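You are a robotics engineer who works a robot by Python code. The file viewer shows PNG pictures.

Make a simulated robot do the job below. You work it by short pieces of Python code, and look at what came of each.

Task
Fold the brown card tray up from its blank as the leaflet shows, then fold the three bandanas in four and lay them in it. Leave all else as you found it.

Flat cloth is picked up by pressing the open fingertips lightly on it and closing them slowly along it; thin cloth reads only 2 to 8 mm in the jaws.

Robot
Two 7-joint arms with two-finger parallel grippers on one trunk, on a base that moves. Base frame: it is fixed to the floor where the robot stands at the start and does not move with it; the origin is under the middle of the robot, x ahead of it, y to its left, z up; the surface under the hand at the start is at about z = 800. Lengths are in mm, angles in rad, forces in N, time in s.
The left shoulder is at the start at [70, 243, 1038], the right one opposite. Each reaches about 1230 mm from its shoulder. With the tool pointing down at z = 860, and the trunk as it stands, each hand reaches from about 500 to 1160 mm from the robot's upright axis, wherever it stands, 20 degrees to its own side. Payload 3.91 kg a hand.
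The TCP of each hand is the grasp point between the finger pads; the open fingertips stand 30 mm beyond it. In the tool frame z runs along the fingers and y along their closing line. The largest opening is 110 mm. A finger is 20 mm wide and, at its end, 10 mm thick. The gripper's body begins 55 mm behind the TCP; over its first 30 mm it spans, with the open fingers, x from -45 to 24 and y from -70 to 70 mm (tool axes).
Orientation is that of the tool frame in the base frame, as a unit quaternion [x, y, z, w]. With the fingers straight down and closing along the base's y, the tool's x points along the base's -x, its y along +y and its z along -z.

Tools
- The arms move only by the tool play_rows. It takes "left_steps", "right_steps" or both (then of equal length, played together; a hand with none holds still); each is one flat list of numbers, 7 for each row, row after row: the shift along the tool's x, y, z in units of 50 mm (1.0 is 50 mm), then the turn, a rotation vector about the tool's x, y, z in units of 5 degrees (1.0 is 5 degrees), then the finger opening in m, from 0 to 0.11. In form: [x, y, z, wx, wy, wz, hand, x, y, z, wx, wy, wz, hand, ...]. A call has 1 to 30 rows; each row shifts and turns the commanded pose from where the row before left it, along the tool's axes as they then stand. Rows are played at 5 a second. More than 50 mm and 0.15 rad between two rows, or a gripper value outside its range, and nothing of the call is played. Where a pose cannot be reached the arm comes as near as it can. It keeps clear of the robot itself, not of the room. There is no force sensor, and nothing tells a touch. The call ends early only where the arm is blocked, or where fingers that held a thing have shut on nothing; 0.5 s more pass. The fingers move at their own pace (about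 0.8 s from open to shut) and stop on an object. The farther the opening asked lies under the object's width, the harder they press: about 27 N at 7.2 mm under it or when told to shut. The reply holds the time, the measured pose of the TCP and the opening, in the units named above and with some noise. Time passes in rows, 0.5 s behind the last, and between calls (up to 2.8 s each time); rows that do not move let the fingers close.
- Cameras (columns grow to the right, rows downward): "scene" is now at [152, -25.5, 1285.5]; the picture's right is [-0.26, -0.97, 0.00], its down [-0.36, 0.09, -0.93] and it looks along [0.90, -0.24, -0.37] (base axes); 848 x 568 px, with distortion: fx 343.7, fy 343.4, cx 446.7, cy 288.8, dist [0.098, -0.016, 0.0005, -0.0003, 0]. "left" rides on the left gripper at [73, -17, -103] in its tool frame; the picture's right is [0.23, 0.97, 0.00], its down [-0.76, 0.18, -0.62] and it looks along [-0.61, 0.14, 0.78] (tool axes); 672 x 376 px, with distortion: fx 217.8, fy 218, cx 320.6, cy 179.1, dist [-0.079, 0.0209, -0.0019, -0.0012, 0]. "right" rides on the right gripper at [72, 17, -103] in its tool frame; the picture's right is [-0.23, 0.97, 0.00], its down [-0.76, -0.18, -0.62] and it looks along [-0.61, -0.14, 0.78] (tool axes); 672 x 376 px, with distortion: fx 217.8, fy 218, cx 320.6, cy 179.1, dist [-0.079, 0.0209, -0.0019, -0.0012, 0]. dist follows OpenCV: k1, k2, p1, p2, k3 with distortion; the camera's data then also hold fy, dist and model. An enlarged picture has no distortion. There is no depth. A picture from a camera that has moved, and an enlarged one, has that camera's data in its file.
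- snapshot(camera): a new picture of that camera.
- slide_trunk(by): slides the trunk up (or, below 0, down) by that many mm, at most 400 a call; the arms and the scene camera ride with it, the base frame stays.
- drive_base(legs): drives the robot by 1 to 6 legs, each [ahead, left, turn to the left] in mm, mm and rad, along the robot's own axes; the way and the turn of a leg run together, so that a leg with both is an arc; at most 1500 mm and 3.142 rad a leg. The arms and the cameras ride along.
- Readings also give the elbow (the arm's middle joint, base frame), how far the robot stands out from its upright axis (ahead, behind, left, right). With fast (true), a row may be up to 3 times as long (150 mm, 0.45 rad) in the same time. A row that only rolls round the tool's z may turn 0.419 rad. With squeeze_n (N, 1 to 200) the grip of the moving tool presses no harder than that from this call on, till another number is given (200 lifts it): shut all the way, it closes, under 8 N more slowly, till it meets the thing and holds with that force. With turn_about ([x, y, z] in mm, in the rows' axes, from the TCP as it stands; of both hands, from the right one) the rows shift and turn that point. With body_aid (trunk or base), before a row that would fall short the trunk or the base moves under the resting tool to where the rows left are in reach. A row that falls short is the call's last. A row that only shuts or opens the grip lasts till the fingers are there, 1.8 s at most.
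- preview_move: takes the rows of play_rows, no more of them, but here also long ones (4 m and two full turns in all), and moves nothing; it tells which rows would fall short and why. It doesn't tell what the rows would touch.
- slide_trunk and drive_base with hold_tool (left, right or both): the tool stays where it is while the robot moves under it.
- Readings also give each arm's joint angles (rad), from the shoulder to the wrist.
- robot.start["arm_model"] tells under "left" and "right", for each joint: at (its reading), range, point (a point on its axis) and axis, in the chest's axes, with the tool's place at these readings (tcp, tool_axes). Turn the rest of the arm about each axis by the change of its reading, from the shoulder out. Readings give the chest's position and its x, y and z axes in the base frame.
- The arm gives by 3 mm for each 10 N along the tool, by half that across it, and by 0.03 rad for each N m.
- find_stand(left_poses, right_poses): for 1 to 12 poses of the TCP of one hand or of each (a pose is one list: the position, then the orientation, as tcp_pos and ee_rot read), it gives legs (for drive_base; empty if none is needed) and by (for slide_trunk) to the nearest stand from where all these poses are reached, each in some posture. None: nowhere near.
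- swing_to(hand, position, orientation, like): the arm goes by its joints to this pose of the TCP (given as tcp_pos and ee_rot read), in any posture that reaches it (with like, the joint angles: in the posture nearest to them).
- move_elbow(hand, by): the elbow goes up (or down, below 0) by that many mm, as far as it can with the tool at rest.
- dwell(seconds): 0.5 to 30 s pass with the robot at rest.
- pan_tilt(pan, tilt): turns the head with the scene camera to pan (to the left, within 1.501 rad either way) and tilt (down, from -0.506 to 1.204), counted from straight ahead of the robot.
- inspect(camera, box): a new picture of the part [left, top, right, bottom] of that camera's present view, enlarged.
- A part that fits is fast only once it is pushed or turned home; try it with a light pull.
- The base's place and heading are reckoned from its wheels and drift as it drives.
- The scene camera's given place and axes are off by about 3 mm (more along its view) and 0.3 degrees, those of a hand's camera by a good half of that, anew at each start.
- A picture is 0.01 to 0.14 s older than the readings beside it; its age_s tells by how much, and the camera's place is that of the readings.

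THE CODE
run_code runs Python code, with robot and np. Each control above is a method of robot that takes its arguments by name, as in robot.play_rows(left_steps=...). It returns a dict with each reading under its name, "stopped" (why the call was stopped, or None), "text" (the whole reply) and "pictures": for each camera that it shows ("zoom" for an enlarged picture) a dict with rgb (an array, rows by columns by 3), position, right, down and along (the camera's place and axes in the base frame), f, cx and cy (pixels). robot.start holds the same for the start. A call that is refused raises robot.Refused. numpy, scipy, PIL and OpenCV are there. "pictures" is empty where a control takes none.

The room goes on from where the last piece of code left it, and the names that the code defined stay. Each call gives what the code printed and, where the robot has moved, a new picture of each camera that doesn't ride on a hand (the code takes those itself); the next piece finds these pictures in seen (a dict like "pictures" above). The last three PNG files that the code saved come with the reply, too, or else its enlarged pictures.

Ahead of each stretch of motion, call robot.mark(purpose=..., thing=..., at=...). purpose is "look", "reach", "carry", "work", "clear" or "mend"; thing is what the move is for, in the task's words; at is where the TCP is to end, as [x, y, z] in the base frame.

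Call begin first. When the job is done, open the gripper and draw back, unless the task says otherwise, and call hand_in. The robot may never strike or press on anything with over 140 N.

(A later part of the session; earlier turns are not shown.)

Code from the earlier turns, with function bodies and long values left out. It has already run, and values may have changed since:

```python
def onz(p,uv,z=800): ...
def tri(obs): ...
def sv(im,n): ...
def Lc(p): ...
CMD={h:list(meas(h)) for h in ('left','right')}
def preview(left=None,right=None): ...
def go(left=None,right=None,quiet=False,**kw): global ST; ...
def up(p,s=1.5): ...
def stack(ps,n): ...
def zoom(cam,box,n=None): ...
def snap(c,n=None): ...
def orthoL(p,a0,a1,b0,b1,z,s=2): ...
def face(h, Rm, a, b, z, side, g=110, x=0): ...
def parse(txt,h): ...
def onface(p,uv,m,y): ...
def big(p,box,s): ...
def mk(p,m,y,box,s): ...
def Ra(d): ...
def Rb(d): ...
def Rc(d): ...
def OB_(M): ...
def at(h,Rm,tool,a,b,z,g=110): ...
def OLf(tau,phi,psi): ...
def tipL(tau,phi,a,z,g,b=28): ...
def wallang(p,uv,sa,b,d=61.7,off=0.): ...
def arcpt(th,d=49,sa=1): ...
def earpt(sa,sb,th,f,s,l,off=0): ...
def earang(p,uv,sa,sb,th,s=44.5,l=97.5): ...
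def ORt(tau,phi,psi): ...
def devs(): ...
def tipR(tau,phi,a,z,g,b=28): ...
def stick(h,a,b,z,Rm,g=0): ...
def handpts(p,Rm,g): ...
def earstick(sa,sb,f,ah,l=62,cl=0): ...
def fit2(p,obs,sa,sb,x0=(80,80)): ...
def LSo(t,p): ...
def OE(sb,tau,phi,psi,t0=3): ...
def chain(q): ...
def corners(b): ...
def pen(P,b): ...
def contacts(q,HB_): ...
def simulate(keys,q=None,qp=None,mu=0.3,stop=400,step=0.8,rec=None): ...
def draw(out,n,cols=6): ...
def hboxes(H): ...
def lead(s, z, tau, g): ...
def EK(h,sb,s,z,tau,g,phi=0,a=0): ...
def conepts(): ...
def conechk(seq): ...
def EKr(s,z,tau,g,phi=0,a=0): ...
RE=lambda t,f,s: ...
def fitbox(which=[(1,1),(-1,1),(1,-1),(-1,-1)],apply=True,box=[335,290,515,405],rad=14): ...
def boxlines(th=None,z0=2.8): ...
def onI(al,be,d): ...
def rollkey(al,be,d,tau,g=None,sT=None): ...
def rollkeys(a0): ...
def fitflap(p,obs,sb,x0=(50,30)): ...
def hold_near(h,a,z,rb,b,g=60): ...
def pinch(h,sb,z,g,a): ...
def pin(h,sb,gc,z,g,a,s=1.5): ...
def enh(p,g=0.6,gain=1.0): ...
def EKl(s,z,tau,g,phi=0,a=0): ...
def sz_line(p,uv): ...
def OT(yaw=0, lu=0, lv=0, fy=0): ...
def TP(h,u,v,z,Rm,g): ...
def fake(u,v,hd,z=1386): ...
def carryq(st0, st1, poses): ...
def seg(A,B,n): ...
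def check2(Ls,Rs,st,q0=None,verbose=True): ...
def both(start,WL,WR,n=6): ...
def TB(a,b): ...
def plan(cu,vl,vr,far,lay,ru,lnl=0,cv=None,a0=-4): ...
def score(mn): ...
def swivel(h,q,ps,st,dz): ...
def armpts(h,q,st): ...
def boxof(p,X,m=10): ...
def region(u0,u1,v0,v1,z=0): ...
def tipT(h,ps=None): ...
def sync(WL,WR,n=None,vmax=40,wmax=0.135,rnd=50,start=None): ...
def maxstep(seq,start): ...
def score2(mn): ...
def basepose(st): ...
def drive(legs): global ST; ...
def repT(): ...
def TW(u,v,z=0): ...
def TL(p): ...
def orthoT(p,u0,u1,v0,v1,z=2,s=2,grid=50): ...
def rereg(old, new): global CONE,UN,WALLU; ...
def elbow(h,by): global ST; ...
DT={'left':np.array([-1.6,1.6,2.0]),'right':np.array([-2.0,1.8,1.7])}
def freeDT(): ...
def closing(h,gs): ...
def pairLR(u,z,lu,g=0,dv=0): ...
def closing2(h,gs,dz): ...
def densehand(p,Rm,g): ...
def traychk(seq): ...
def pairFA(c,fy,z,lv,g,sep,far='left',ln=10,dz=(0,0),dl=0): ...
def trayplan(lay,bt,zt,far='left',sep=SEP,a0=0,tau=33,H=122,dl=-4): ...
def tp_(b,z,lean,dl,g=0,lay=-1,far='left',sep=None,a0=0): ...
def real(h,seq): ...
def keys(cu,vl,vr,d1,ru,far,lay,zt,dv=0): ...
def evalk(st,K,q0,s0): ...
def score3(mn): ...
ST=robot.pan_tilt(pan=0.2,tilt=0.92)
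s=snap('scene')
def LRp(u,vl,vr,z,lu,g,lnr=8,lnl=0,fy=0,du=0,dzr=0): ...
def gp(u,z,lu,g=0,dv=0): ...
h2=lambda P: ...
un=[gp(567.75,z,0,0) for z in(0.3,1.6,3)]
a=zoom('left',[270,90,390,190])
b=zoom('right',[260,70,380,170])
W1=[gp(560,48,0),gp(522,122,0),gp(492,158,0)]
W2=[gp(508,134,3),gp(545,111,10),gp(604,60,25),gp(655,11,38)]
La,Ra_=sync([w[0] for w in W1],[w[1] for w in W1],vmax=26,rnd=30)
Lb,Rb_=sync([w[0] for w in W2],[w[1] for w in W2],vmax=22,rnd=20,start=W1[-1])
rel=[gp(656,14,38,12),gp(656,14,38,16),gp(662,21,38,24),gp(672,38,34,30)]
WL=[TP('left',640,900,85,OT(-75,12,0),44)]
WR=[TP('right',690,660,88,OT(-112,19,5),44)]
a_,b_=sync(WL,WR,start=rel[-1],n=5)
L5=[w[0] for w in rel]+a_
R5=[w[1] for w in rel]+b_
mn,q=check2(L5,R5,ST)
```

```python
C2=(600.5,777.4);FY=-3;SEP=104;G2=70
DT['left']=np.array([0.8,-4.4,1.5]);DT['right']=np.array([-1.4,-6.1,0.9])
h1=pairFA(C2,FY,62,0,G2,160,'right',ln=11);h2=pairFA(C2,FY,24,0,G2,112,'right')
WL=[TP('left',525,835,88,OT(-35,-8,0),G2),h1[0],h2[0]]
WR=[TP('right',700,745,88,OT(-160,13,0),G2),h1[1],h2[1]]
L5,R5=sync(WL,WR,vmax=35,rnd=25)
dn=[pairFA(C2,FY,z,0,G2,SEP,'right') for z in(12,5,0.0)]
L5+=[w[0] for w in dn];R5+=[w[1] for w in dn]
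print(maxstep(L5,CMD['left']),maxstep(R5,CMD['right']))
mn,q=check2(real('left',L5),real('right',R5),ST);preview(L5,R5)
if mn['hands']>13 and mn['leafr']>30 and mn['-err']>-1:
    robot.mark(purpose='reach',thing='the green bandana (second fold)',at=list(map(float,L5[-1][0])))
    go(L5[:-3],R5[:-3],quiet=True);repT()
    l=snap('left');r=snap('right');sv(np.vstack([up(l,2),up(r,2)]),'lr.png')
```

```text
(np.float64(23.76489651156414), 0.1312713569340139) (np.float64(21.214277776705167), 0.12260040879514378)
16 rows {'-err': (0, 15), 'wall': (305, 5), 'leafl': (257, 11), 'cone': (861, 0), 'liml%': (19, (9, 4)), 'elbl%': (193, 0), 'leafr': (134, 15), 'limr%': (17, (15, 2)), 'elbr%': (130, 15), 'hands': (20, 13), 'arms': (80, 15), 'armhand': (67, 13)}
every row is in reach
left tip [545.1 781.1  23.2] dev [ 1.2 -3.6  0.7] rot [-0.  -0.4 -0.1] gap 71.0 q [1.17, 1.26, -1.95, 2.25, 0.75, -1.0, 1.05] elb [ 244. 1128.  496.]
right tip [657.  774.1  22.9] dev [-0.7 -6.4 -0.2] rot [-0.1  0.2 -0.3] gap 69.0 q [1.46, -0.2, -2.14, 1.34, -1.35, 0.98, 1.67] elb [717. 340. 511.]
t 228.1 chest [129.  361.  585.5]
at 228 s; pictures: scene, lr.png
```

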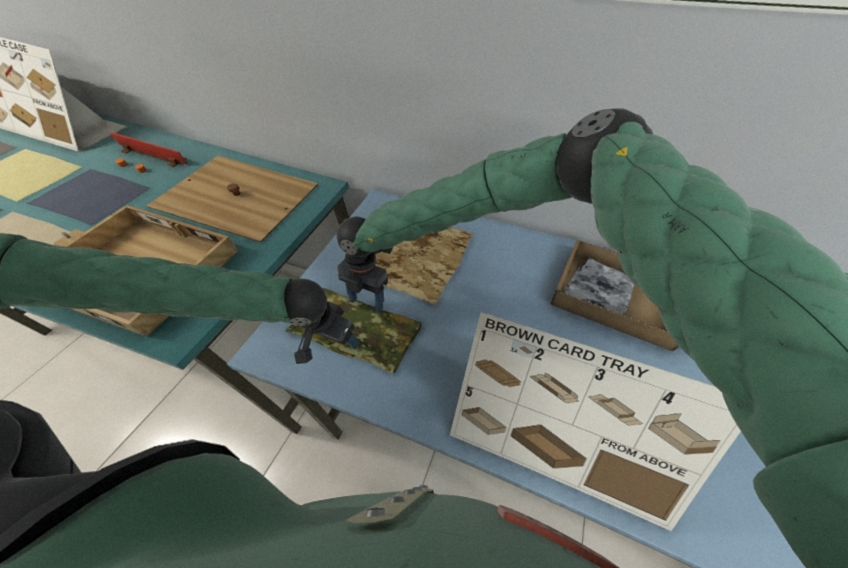

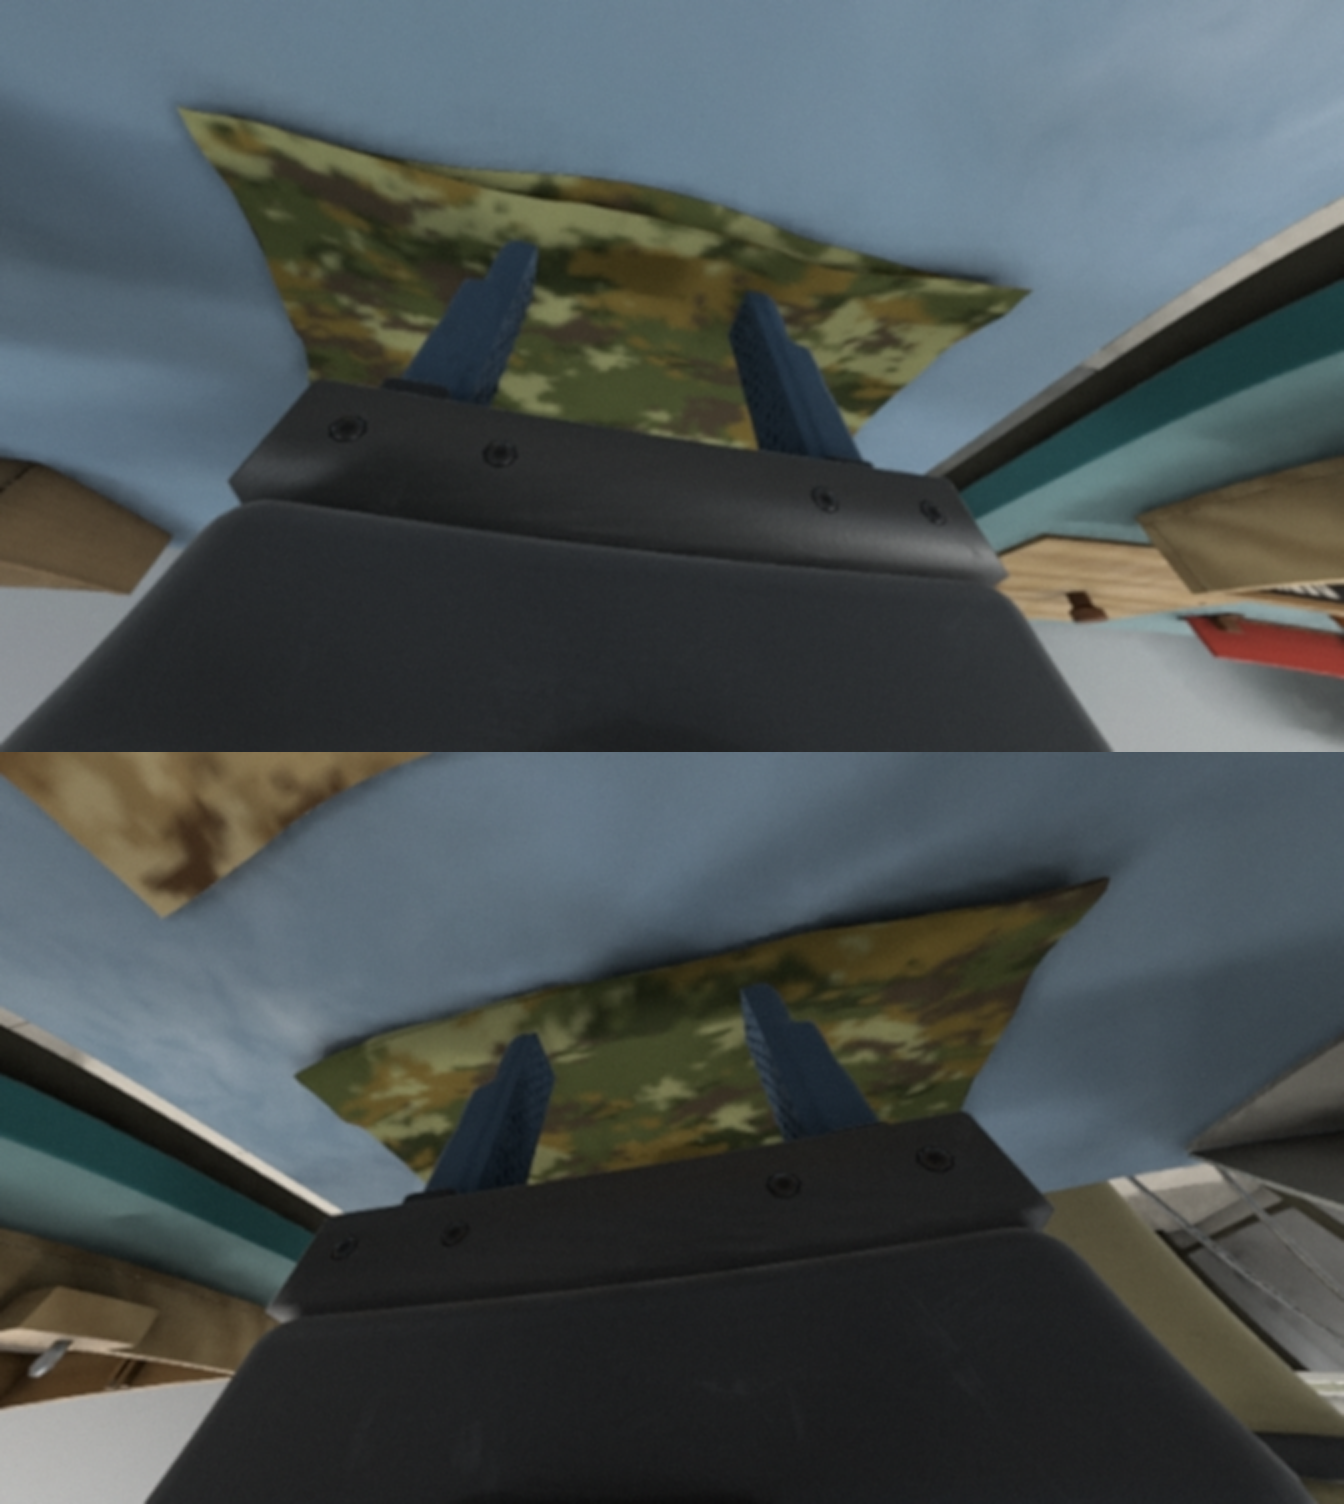

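```python
freeDT()
print('left cam',[TL(x) for x in onz(l,h2([[177,106],[1032,291]]),803)]) if callable(h2) else None
hh=lambda P:(np.array(P,float)+.5)/2-.5
print('left cam',[TL(x) for x in onz(l,hh([[177,106],[1032,291]]),803)])
for z in(804,808): print('right cam',[TL(x) for x in onz(r,hh([[294,1076-752],[1109,878-752]]),z)])
```

```text
left cam [array([514.1, 629.7,   3. ]), array([525.9, 938.4,   3. ])]
right cam [array([669.7, 927.9,   4. ]), array([660. , 613.9,   4. ])]
right cam [array([672.1, 922.8,   8. ]), array([662.7, 618. ,   8. ])]
at 228 s; pictures: none, as the robot has not moved
```

```python
C2=(600.5,778);FY=-3.5
dn=[pairFA(C2,FY,z,0,G2,SEP,'right') for z in(11,4,-0.4)]
robot.mark(purpose='work',thing='the green bandana (second fold)',at=list(map(float,dn[-1][0][0])))
go([w[0] for w in dn],[w[1] for w in dn],quiet=True);repT()
cl=[pairFA(C2,FY,z,0,g,SEP,'right') for z,g in((-0.4,64),(-0.4,58),(-0.4,52),(-0.4,46),(-0.4,40),(-0.4,34),(-0.4,28),(-0.4,22),(0.2,15),(1.0,0),(1.8,0),(2.6,0),(3.4,0))]
go([w[0] for w in cl],[w[1] for w in cl],quiet=True);repT()
l=snap('left');r=snap('right');stack([l,r],'lr.png')
a=zoom('left',[265,75,385,175]);b=zoom('right',[260,70,380,170])
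sv(np.hstack([enh(a,.7),enh(b,.7)]),'z2.png')
Z=zoom('scene',boxof(s,region(490,710,600,950)),'z.png')
```

```text
left tip [548.7 780.8   3.3] dev [ 1.2 -3.9  4.3] rot [ 0.  -0.2 -0.1] gap 68.6 q [1.15, 1.23, -1.96, 2.21, 0.73, -0.97, 1.05] elb [ 254. 1125.  486.]
right tip [652.2 774.8   3.1] dev [-0.9 -6.5  3.3] rot [-0.  -0.1 -0.3] gap 69.0 q [1.4, -0.18, -2.1, 1.32, -1.43, 1.01, 1.69] elb [714. 334. 478.]
t 229.4 chest [127.3 359.6 585.3]
left tip [549.4 781.    3.7] dev [ 1.9 -3.8  0.9] rot [ 0.2 -0.2  0.1] gap 2.9 q [1.15, 1.23, -1.96, 2.21, 0.73, -0.98, 1.06] elb [ 254. 1124.  486.]
right tip [652.  774.7   5.2] dev [-1.1 -6.4  1.6] rot [-0.4 -0.1 -0.5] gap 7.8 q [1.41, -0.18, -2.1, 1.33, -1.43, 1.02, 1.7] elb [714. 334. 480.]
t 238.9 chest [128.5 360.4 584.9]
[(376, 672, 3), (376, 672, 3)]
at 239 s; pictures: scene, lr.png, z2.png, z.png
```

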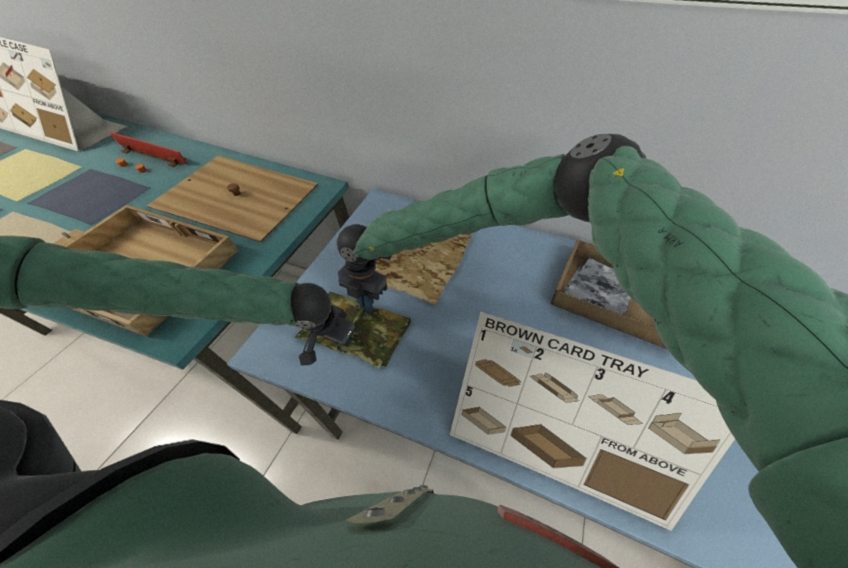

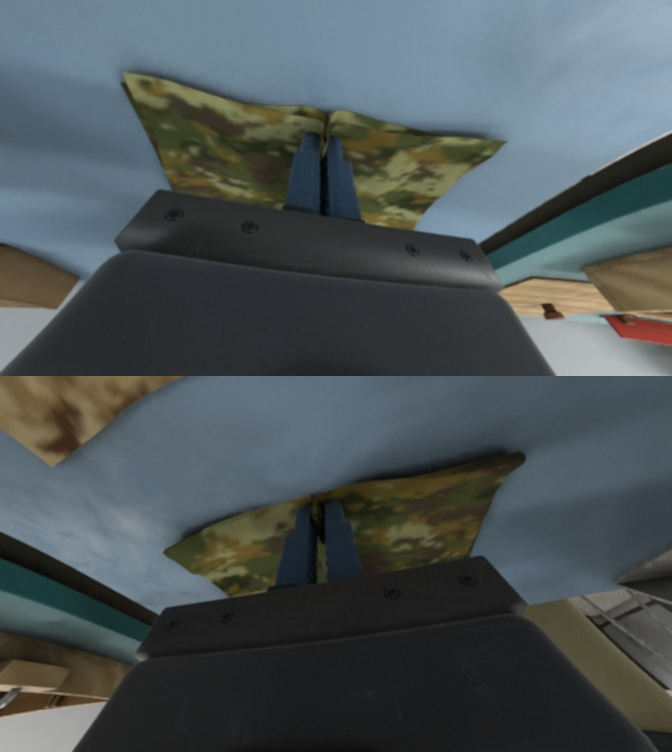

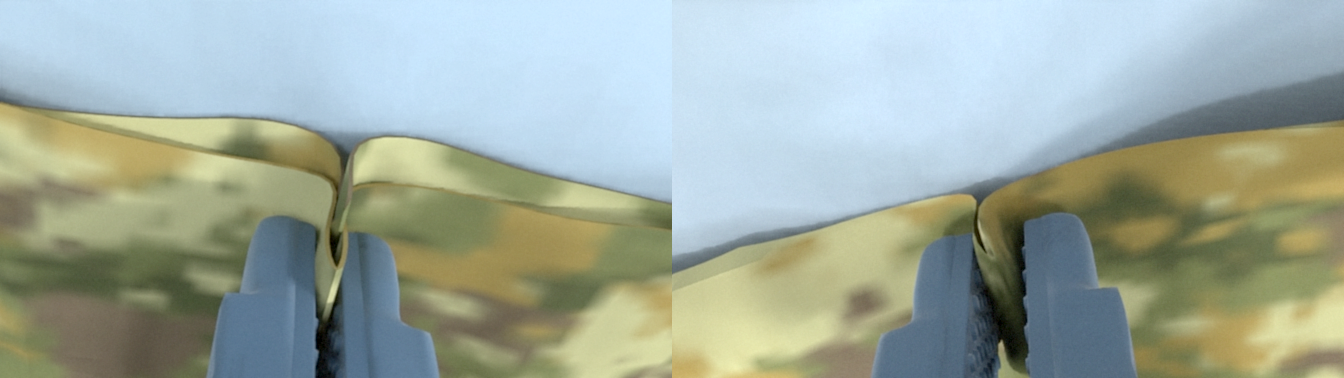

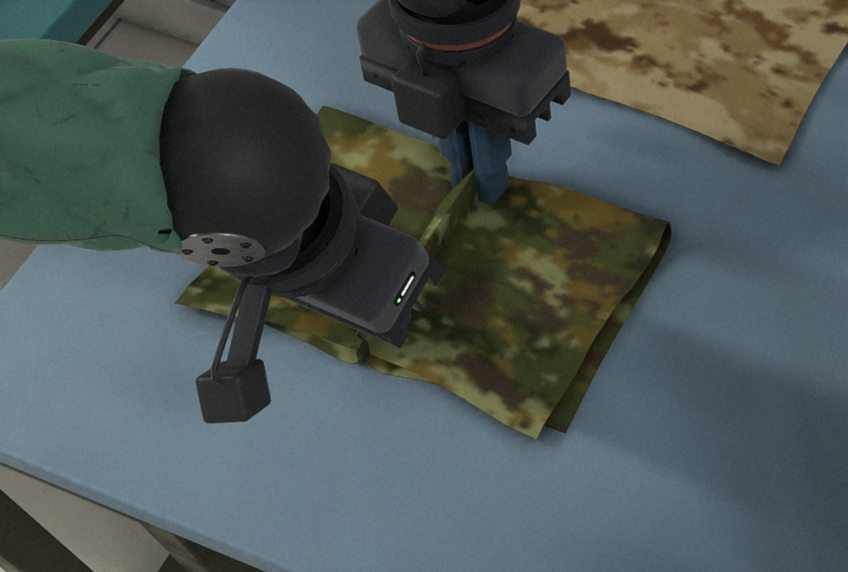

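```python
car=[pairFA(C2,FY,110,0,0,SEP,'right'),pairFA((612,765),FY,160,0,0,SEP,'right')]
La,Ra_=sync([w[0] for w in car],[w[1] for w in car],vmax=24,rnd=30)
mn,q=check2(La,Ra_,ST)
robot.mark(purpose='work',thing='the green bandana (second fold)',at=list(map(float,La[-1][0])))
go(La,Ra_,quiet=True);repT()
a=zoom('left',[240,30,410,175]);b=zoom('right',[240,20,410,170])
sv(np.hstack([enh(a,.7),enh(b,.7)]),'z2.png')
Z=zoom('scene',[270,230,450,380],'z.png')
```

```text
9 rows {'-err': (0, 6), 'wall': (342, 8), 'leafl': (247, 8), 'cone': (969, 0), 'liml%': (13, (8, 4)), 'elbl%': (221, 0), 'leafr': (125, 0), 'limr%': (21, (0, 2)), 'elbr%': (130, 0), 'hands': (22, 7), 'arms': (82, 7), 'armhand': (68, 8)}
left tip [559.4 768.  160.5] dev [ 0.5 -3.9  1.1] rot [ 0.2 -0.1  0. ] gap 2.9 q [1.37, 1.33, -1.88, 2.4, 0.99, -1.18, 0.98] elb [ 221. 1137.  542.]
right tip [663.5 762.3 160.7] dev [-1.2 -5.8  0.5] rot [-0.4 -0.1 -0.5] gap 2.6 q [1.59, -0.1, -1.98, 1.51, -1.34, 1.12, 1.75] elb [740. 295. 581.]
t 241.2 chest [128.9 360.3 584.2]
at 243 s; pictures: scene, z2.png, z.png
```

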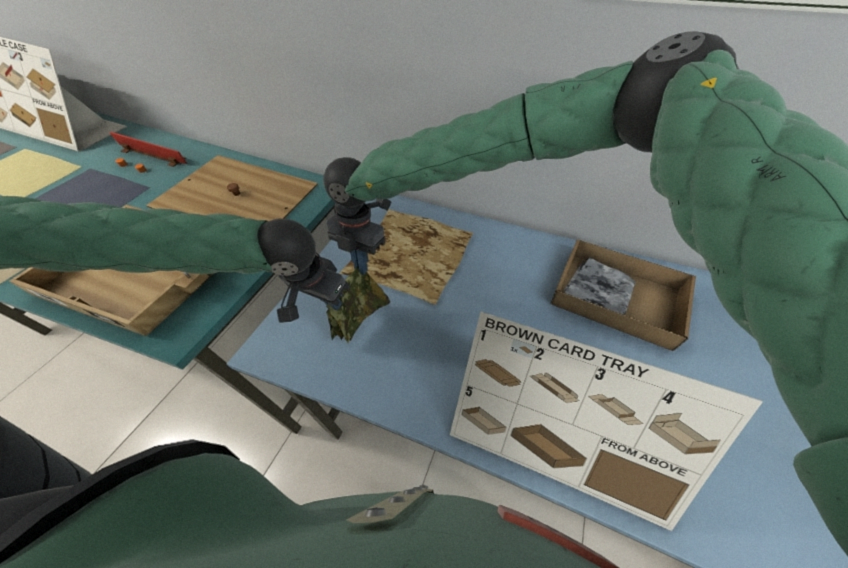

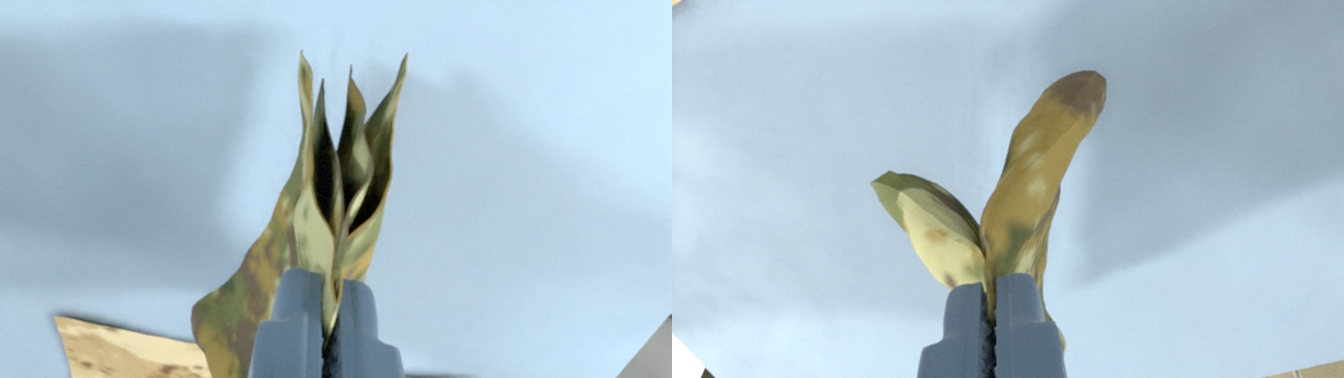

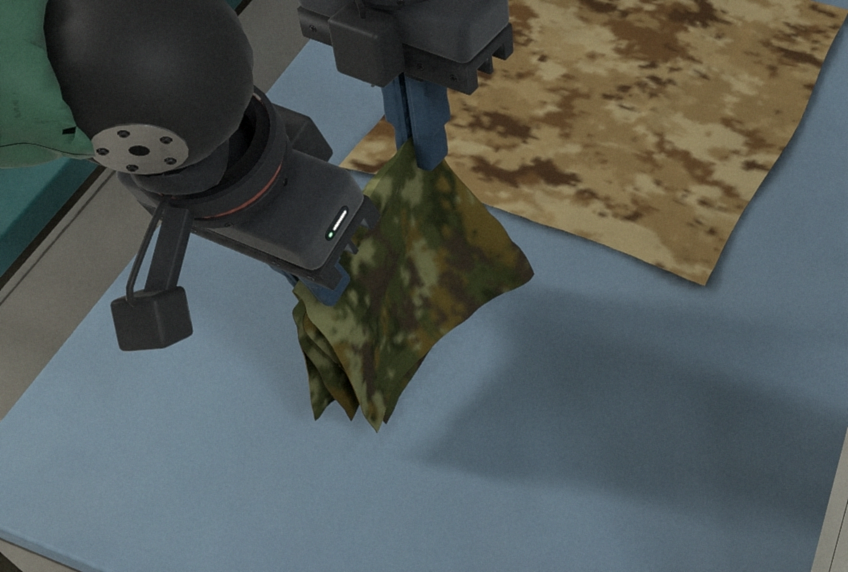

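```python
c0=(tipT('left')+tipT('right'))/2
for n,obs in [('far R',[(b,(423,80)),(Z,(533,272))]),('far R2',[(b,(423,80)),(a,(193,308))]),('near R',[(a,(301,50)),(Z,(378,432))]),('near L',[(a,(407,53)),(Z,(316,420))]),('inner L',[(a,(351,66)),(Z,(352,420))]),('inner R',[(a,(323,78)),(Z,(386,423))])]:
    X,e=tri(obs);print(n,TL(X)-c0,e)
print('far L',[TL(onz(b,[[208,178]],z)[0])-c0 for z in(845,860)])
def T1(b,z,lean,dl,g=0,sep=None): return tp_(b,z,lean,dl,g,1,'right',sep or SEP)
car=[pairFA((790,650),-4,222,0,0,SEP,'right'),T1(-150,230,2,-3),T1(120,230,13,-4),T1(198,220,20,-4)]
way=[T1(196,172,22,-4),T1(140,160,25,-3),T1(88,132,29,-1),T1(44,88,33,0),T1(-6,36,37,0)]
La,Ra_=sync([w[0] for w in car],[w[1] for w in car],vmax=36,rnd=60)
Lb,Rb_=sync([w[0] for w in way],[w[1] for w in way],vmax=24,rnd=25,start=car[-1])
mn,q=check2(real('left',La),real('right',Ra_),ST);mn2,q=check2(real('left',Lb),real('right',Rb_),ST,q)
print(traychk(real('left',Lb[-5:])),traychk(real('right',Rb_[-5:])))
print([tipT('left',p).round().tolist() for p in real('left',La)])
preview(La,Ra_)
```

```text
far R [  63.5  -53.5 -115.2] [2.0, 2.0]
far R2 [  60.9  -54.5 -118.9] [2.3, 2.3]
near R [ -75.5  -13.7 -125.5] [0.6, 0.6]
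near L [ -81.7   27.7 -125.8] [0.5, 0.5]
inner L [ -72.9    7.  -127.4] [0.4, 0.4]
inner R [ -58.1   -3.1 -151.2] [0.7, 0.7]
far L [array([  52.2,   47.8, -115.6]), array([  58.1,   43.2, -100.6])]
28 rows {'-err': (0, 1), 'wall': (30, 17), 'leafl': (119, 10), 'cone': (244, 27), 'liml%': (14, (0, 4)), 'elbl%': (125, 27), 'leafr': (216, 0), 'limr%': (32, (27, 3)), 'elbr%': (142, 6), 'hands': (20, 13), 'arms': (39, 27), 'armhand': (39, 27)}
15 rows {'-err': (0, 12), 'wall': (25, 14), 'leafl': (101, 11), 'cone': (233, 1), 'liml%': (16, (0, 2)), 'elbl%': (124, 1), 'leafr': (214, 14), 'limr%': (30, (14, 3)), 'elbr%': (118, 14), 'hands': (20, 11), 'arms': (40, 0), 'armhand': (40, 0)}
[41. 32. 16. 10.  9.] [41. 32. 16. 10.  9.]
[[574.0, 759.0, 165.0], [603.0, 741.0, 175.0], [631.0, 723.0, 185.0], [659.0, 704.0, 195.0], [688.0, 686.0, 204.0], [715.0, 667.0, 214.0], [738.0, 643.0, 220.0], [756.0, 614.0, 223.0], [771.0, 582.0, 224.0], [786.0, 550.0, 224.0], [801.0, 518.0, 225.0], [816.0, 486.0, 226.0], [830.0, 454.0, 227.0], [845.0, 422.0, 227.0], [860.0, 390.0, 228.0], [875.0, 357.0, 229.0], [886.0, 325.0, 230.0], [891.0, 291.0, 230.0], [889.0, 255.0, 230.0], [885.0, 220.0, 230.0], [881.0, 184.0, 230.0], [877.0, 148.0, 230.0], [874.0, 113.0, 230.0], [870.0, 77.0, 230.0], [866.0, 41.0, 228.0], [862.0, 5.0, 225.0], [859.0, -20.0, 222.0], [858.0, -32.0, 220.0]]
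every row is in reach
at 243 s; pictures: scene
```

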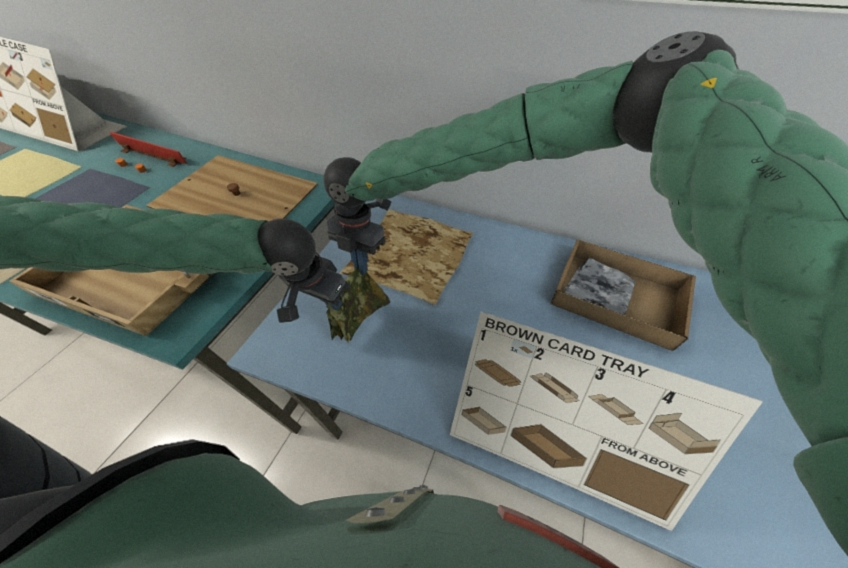

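```python
robot.mark(purpose='carry',thing='the green bandana into the tray',at=list(map(float,Lb[-1][0])))
go(La,Ra_,quiet=True);repT()
if min(ST['left_finger_gap'],ST['right_finger_gap'])>1.2 and not ST['stopped']:
    go(Lb,Rb_,quiet=True);repT()
a=zoom('left',[120,0,420,190]);b=zoom('right',[250,0,550,190]);c_=zoom('scene',[540,225,720,360])
sv(np.hstack([enh(a,.7),enh(b,.7)]),'z2.png');sv(enh(c_,.8),'z3.png')
```

```text
left tip [854.5 -34.1 219.6] dev [-2.2 -5.3  0.3] rot [ 0.3  0.1 -0.2] gap 2.9 q [1.32, -0.21, -1.6, 1.33, 1.17, -1.14, 1.36] elb [671. 532. 456.]
right tip [957.2 -45.  223.4] dev [-4.8 -7.7  3.1] rot [-0.3  0.  -0.4] gap 2.6 q [1.8, 0.98, -2.18, 1.63, -1.61, 1.49, 0.92] elb [ 615. -251.  641.]
t 249.9 chest [133.9 345.6 585. ]
left tip [877.8 169.1  37.3] dev [-0.8 -4.9  2. ] rot [ 0.1  0.1 -0. ] gap 2.9 q [1.05, 0.17, -1.57, 1.41, 1.3, -0.77, 0.96] elb [602. 731. 318.]
right tip [979.9 158.   38.7] dev [-4.  -7.8  2.6] rot [ 0.2 -0.1 -0.3] gap 2.6 q [1.47, 0.48, -2.16, 1.25, -1.61, 1.58, 1.15] elb [745. -17. 515.]
t 253.7 chest [134.8 351.3 585.4]
at 254 s; pictures: scene, z2.png, z3.png
```

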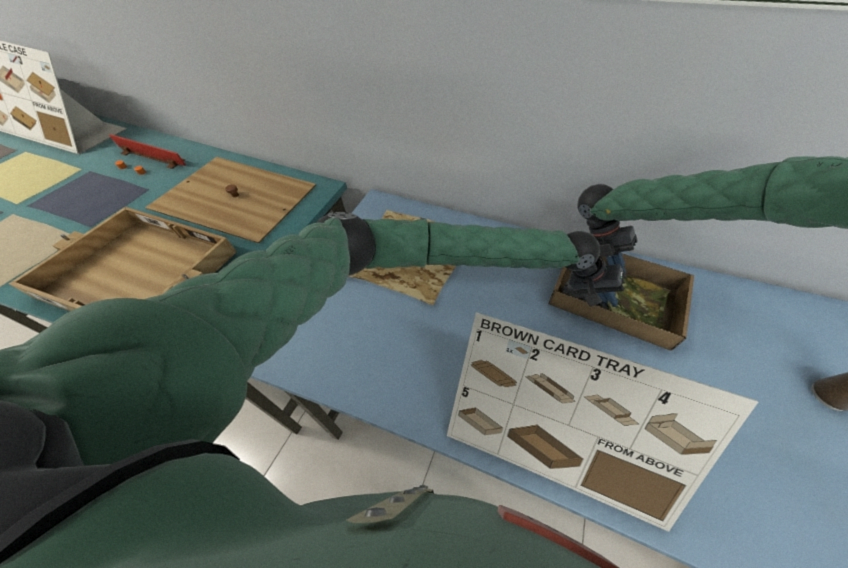

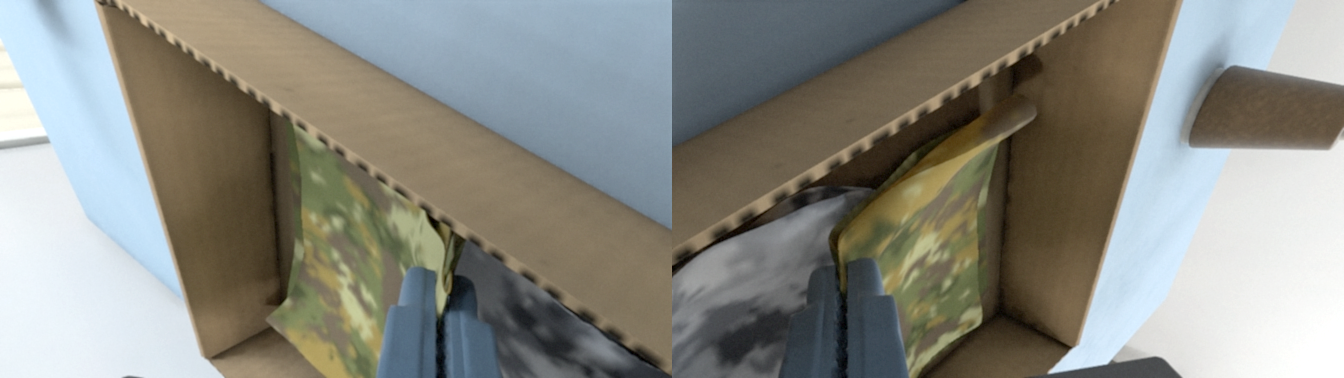

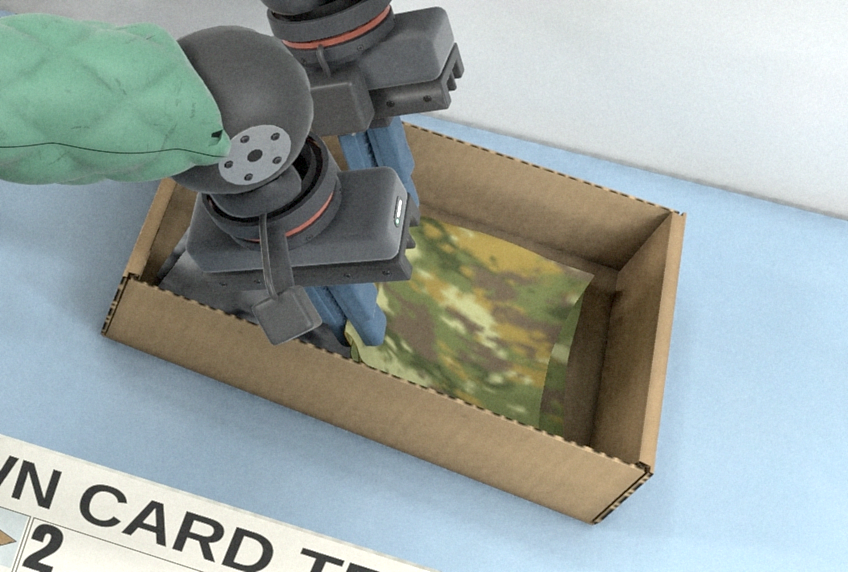

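```python
DT['left']=np.array([-0.8,-4.9,2.0]);DT['right']=np.array([-4.0,-7.8,2.6])
rel=[T1(-8,36,37,0,14),T1(-8,36,37,0,22),T1(-15,44,37,0,26),T1(-23,62,33,0,32),T1(-29,92,26,-1,38,110),T1(-34,124,19,-3,44,120),T1(-44,148,12,-4,48,130)]
Lr=[w[0] for w in rel];Rr=[w[1] for w in rel]
mn2,q=check2(real('left',Lr),real('right',Rr),ST);print(traychk(real('left',Lr)),traychk(real('right',Rr)),maxstep(Lr,CMD['left']))
if mn2['wall']>18:
    robot.mark(purpose='clear',thing='the green bandana',at=list(map(float,Lr[-1][0])))
    go(Lr,Rr,quiet=True);repT()
    a=zoom('left',[170,10,450,190]);b=zoom('right',[220,0,500,190]);c_=zoom('scene',[540,225,720,360])
    sv(np.hstack([enh(a,.7),enh(b,.7)]),'z2.png');sv(enh(c_,.8),'z3.png')
    sv(np.hstack([orthoL(p,-120,120,-160,80,7,2.5)[0] for p in(c_,a,b)]),'t.png')
```

```text
7 rows {'-err': (0, 6), 'wall': (24, 6), 'leafl': (108, 0), 'cone': (403, 1), 'liml%': (55, (6, 2)), 'elbl%': (138, 0), 'leafr': (198, 0), 'limr%': (41, (0, 3)), 'elbr%': (119, 0), 'hands': (20, 0), 'arms': (62, 0), 'armhand': (50, 2)}
[ 9.  9. 10. 27. 38. 57. 79.] [ 9.  9. 11. 27. 38. 57. 80.] (np.float64(33.75103480207216), 0.12705592171094304)
left tip [869.9 209.1 147.6] dev [-1.9 -5.4  1.6] rot [ 0.1  0.  -0. ] gap 47.8 q [1.31, 0.15, -1.68, 1.61, 1.12, -1.16, 1.3] elb [656. 730. 444.]
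right tip [999.4 194.7 148. ] dev [-4.8 -8.7  2.6] rot [-0.2  0.  -0.2] gap 47.7 q [1.57, 0.67, -1.98, 1.46, -1.55, 1.39, 1.07] elb [ 715. -110.  571.]
t 256.4 chest [134.7 349.8 585.3]
at 256 s; pictures: scene, z2.png, z3.png, t.png
```

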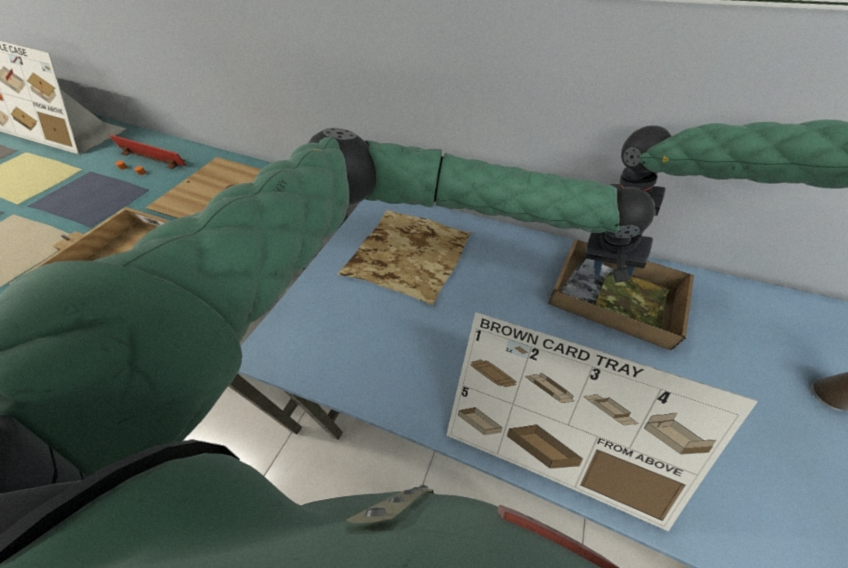

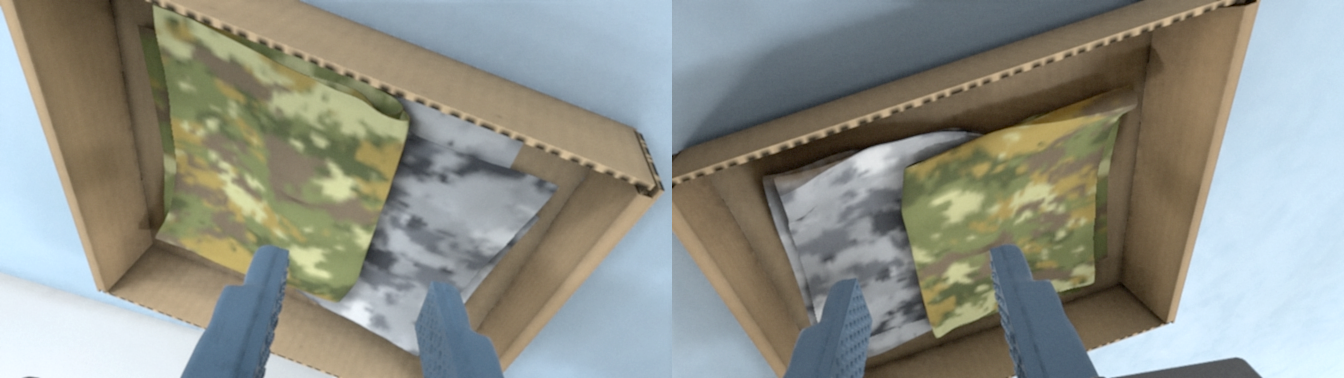

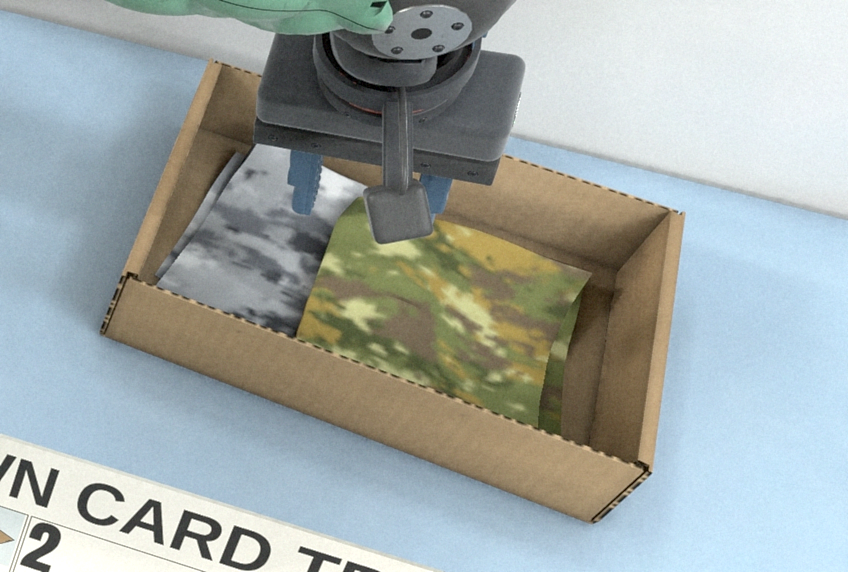

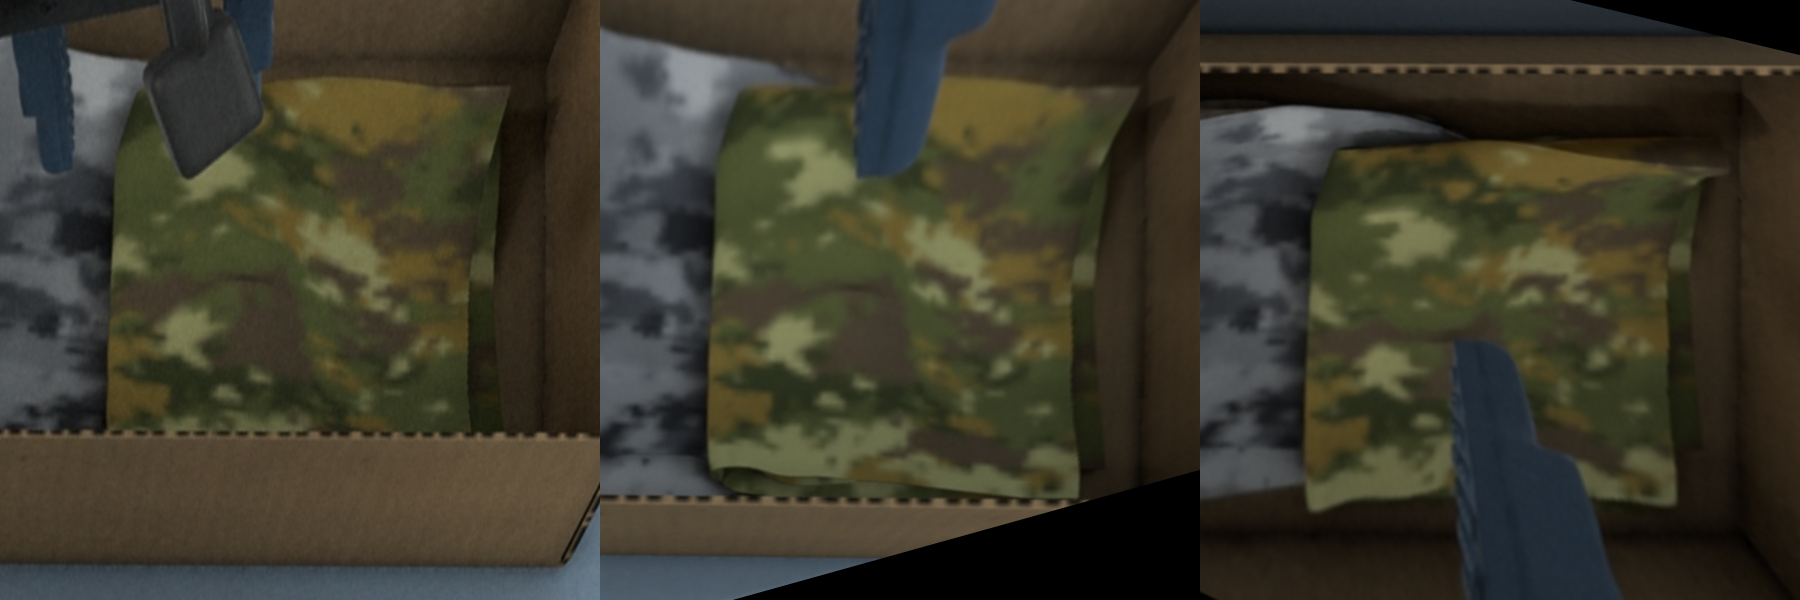

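```python
for n,u1,u2 in [('green ridge near',(408,120),(265,337)),('green ridge far',(340,302),(232,168)),('green far corner',(157,237),(452,112)),('grey far corner',(420,352),(103,190))]:
    X,e=tri([(a,u1),(b,u2)]);print(n,Lc(X),e)
s=snap('scene')
Z=zoom('scene',boxof(s,region(725,1055,590,920)),'z.png')
sv(orthoT(Z,700,1080,560,960,1.5,2.5),'t.png')
```

```text
green ridge near [-73.5  36.3  19.1] [0.1, 0.1]
green ridge far [65.8 27.4 23.9] [0.3, 0.3]
green far corner [  57.6 -112.3   30.4] [3.6, 3.6]
grey far corner [79.4 99.8 32.8] [1.1, 1.1]
at 256 s; pictures: z.png, t.png
```

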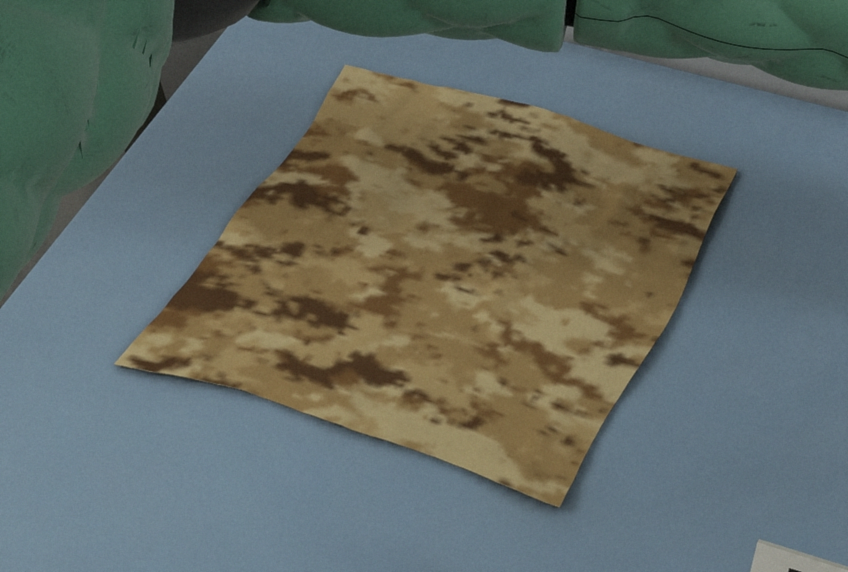

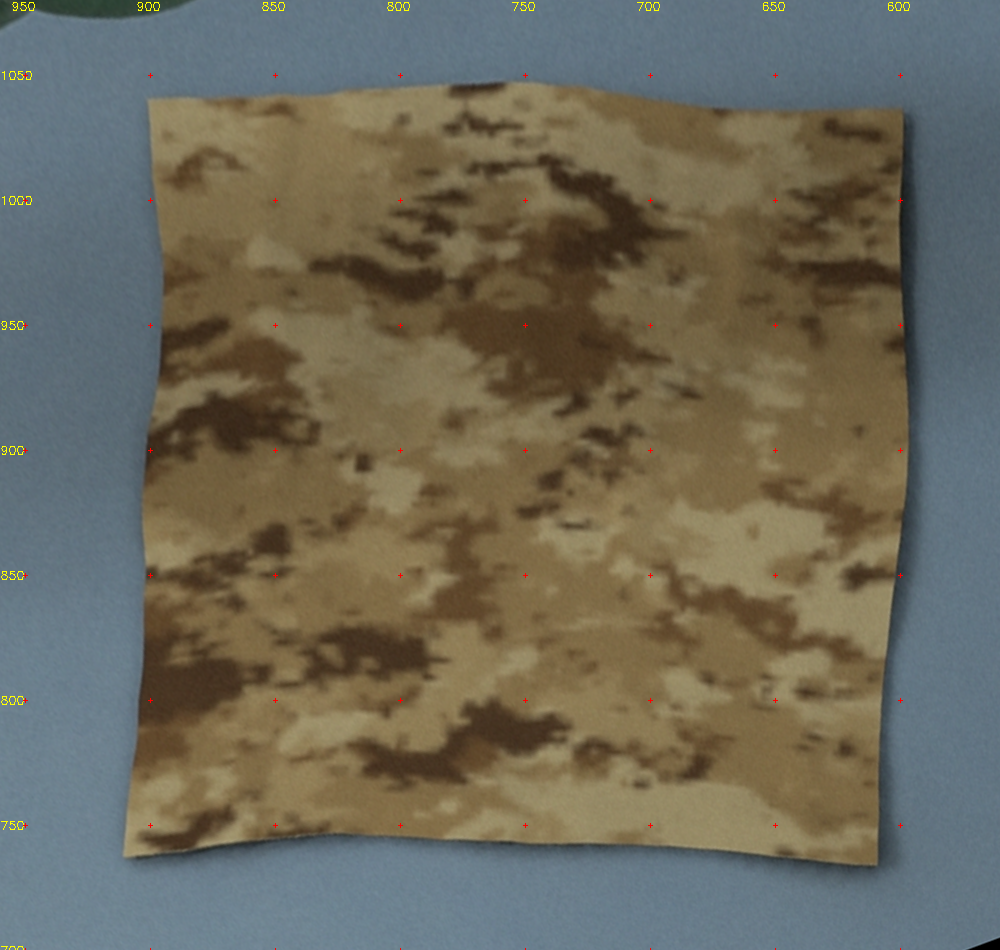

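```python
G1=60
def tp(u,z,lu,g=0,dv=0,lnr=0): return LRp(u,880+dv,619+dv,z,lu,g,lnr=lnr,fy=-1.4,du=2.5,dzr=0)
DT['left']=np.array([0.5,-5.0,1.8]);DT['right']=np.array([-1.5,-6.8,1.0])
hv=tp(886.5,28,0,G1)
WL=[TP('left',865,520,160,OT(-45,-4,5),52),TP('left',885,840,95,OT(-86,0,0),G1),hv[0]]
WR=[TP('right',950,350,160,OT(-150,3,6),52),TP('right',892,585,95,OT(-97,0,0),G1),hv[1]]
L1,R1=sync(WL,WR,vmax=38,wmax=0.135,rnd=50);print(len(L1),maxstep(L1,CMD['left']),maxstep(R1,CMD['right']))
mn,q=check2(real('left',L1),real('right',R1),ST)
K=[tp(886.5,0,0),tp(932,158,0),tp(770,11,-38)]
a_,b_=both(hv,[k[0] for k in K],[k[1] for k in K],4);check2(a_,b_,ST,q)
preview(L1,R1)
if min(mn['leafr'],mn['leafl'],mn['hands'],mn['armhand'],mn['wall'])>20:
    robot.mark(purpose='reach',thing='the tan bandana',at=list(map(float,L1[-1][0])))
    go(L1,R1,quiet=True);repT()
    l=snap('left');r=snap('right');sv(np.vstack([up(l,2),up(r,2)]),'lr.png')
```

```text
21 (np.float64(36.33357510419746), 0.08664264561428565) (np.float64(25.721604257653595), 0.09475530893447266)
21 rows {'-err': (0, 18), 'wall': (28, 0), 'leafl': (158, 0), 'cone': (455, 0), 'liml%': (58, (0, 2)), 'elbl%': (136, 20), 'leafr': (166, 20), 'limr%': (51, (20, 2)), 'elbr%': (125, 20), 'hands': (14, 4), 'arms': (62, 6), 'armhand': (51, 7)}
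12 rows {'-err': (0, 4), 'wall': (143, 7), 'leafl': (376, 11), 'cone': (814, 3), 'liml%': (67, (10, 3)), 'elbl%': (132, 3), 'leafr': (54, 11), 'limr%': (33, (11, 3)), 'elbr%': (119, 3), 'hands': (102, 11), 'arms': (159, 10), 'armhand': (122, 11)}
every row is in reach
at 256 s; pictures: scene
```

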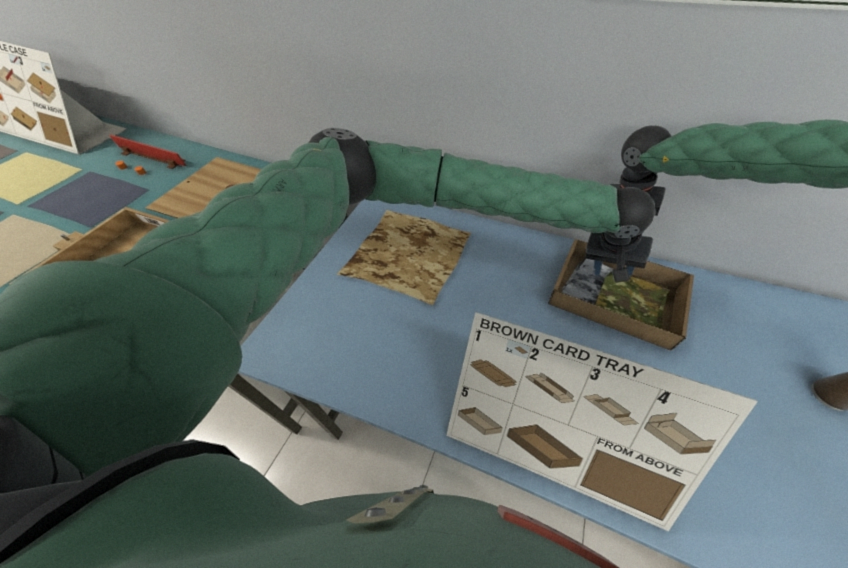

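```python
WL=[TP('left',845,520,160,OT(-42,-6,6),52),TP('left',882,840,95,OT(-86,0,0),G1),hv[0]]
WR=[TP('right',975,335,160,OT(-155,4,4),52),TP('right',895,585,95,OT(-97,0,0),G1),hv[1]]
L1,R1=sync(WL,WR,vmax=38,wmax=0.135,rnd=50);print(len(L1),maxstep(L1,CMD['left']),maxstep(R1,CMD['right']))
mn,q=check2(real('left',L1),real('right',R1),ST)
if min(mn['leafr'],mn['leafl'],mn['hands'],mn['armhand'],mn['wall'])>20:
    robot.mark(purpose='reach',thing='the tan bandana',at=list(map(float,L1[-1][0])))
    go(L1,R1,quiet=True);repT()
    l=snap('left');r=snap('right');sv(np.vstack([up(l,2),up(r,2)]),'lr.png')
```

```text
21 (np.float64(36.50856882111305), 0.08753991623852365) (np.float64(25.94753811022014), 0.09512922656167817)
21 rows {'-err': (0, 18), 'wall': (26, 0), 'leafl': (152, 4), 'cone': (455, 0), 'liml%': (58, (0, 2)), 'elbl%': (136, 20), 'leafr': (166, 20), 'limr%': (51, (20, 2)), 'elbr%': (125, 20), 'hands': (34, 4), 'arms': (83, 0), 'armhand': (72, 0)}
left tip [889.3 879.8  28.5] dev [ 0.7 -5.3  2.3] rot [ 0.2 -0.1 -0. ] gap 59.8 q [1.36, 0.83, -1.88, 1.4, 1.49, -1.08, -1.14] elb [ 464. 1033.  493.]
right tip [884.1 618.1  28.5] dev [-1.5 -7.5  1.5] rot [-0.3 -0.2 -0.5] gap 59.5 q [1.37, 0.13, -1.93, 1.29, -1.68, 1.15, -0.14] elb [753. 175. 466.]
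t 261.7 chest [133.2 358.9 584.5]
at 262 s; pictures: scene, lr.png
```

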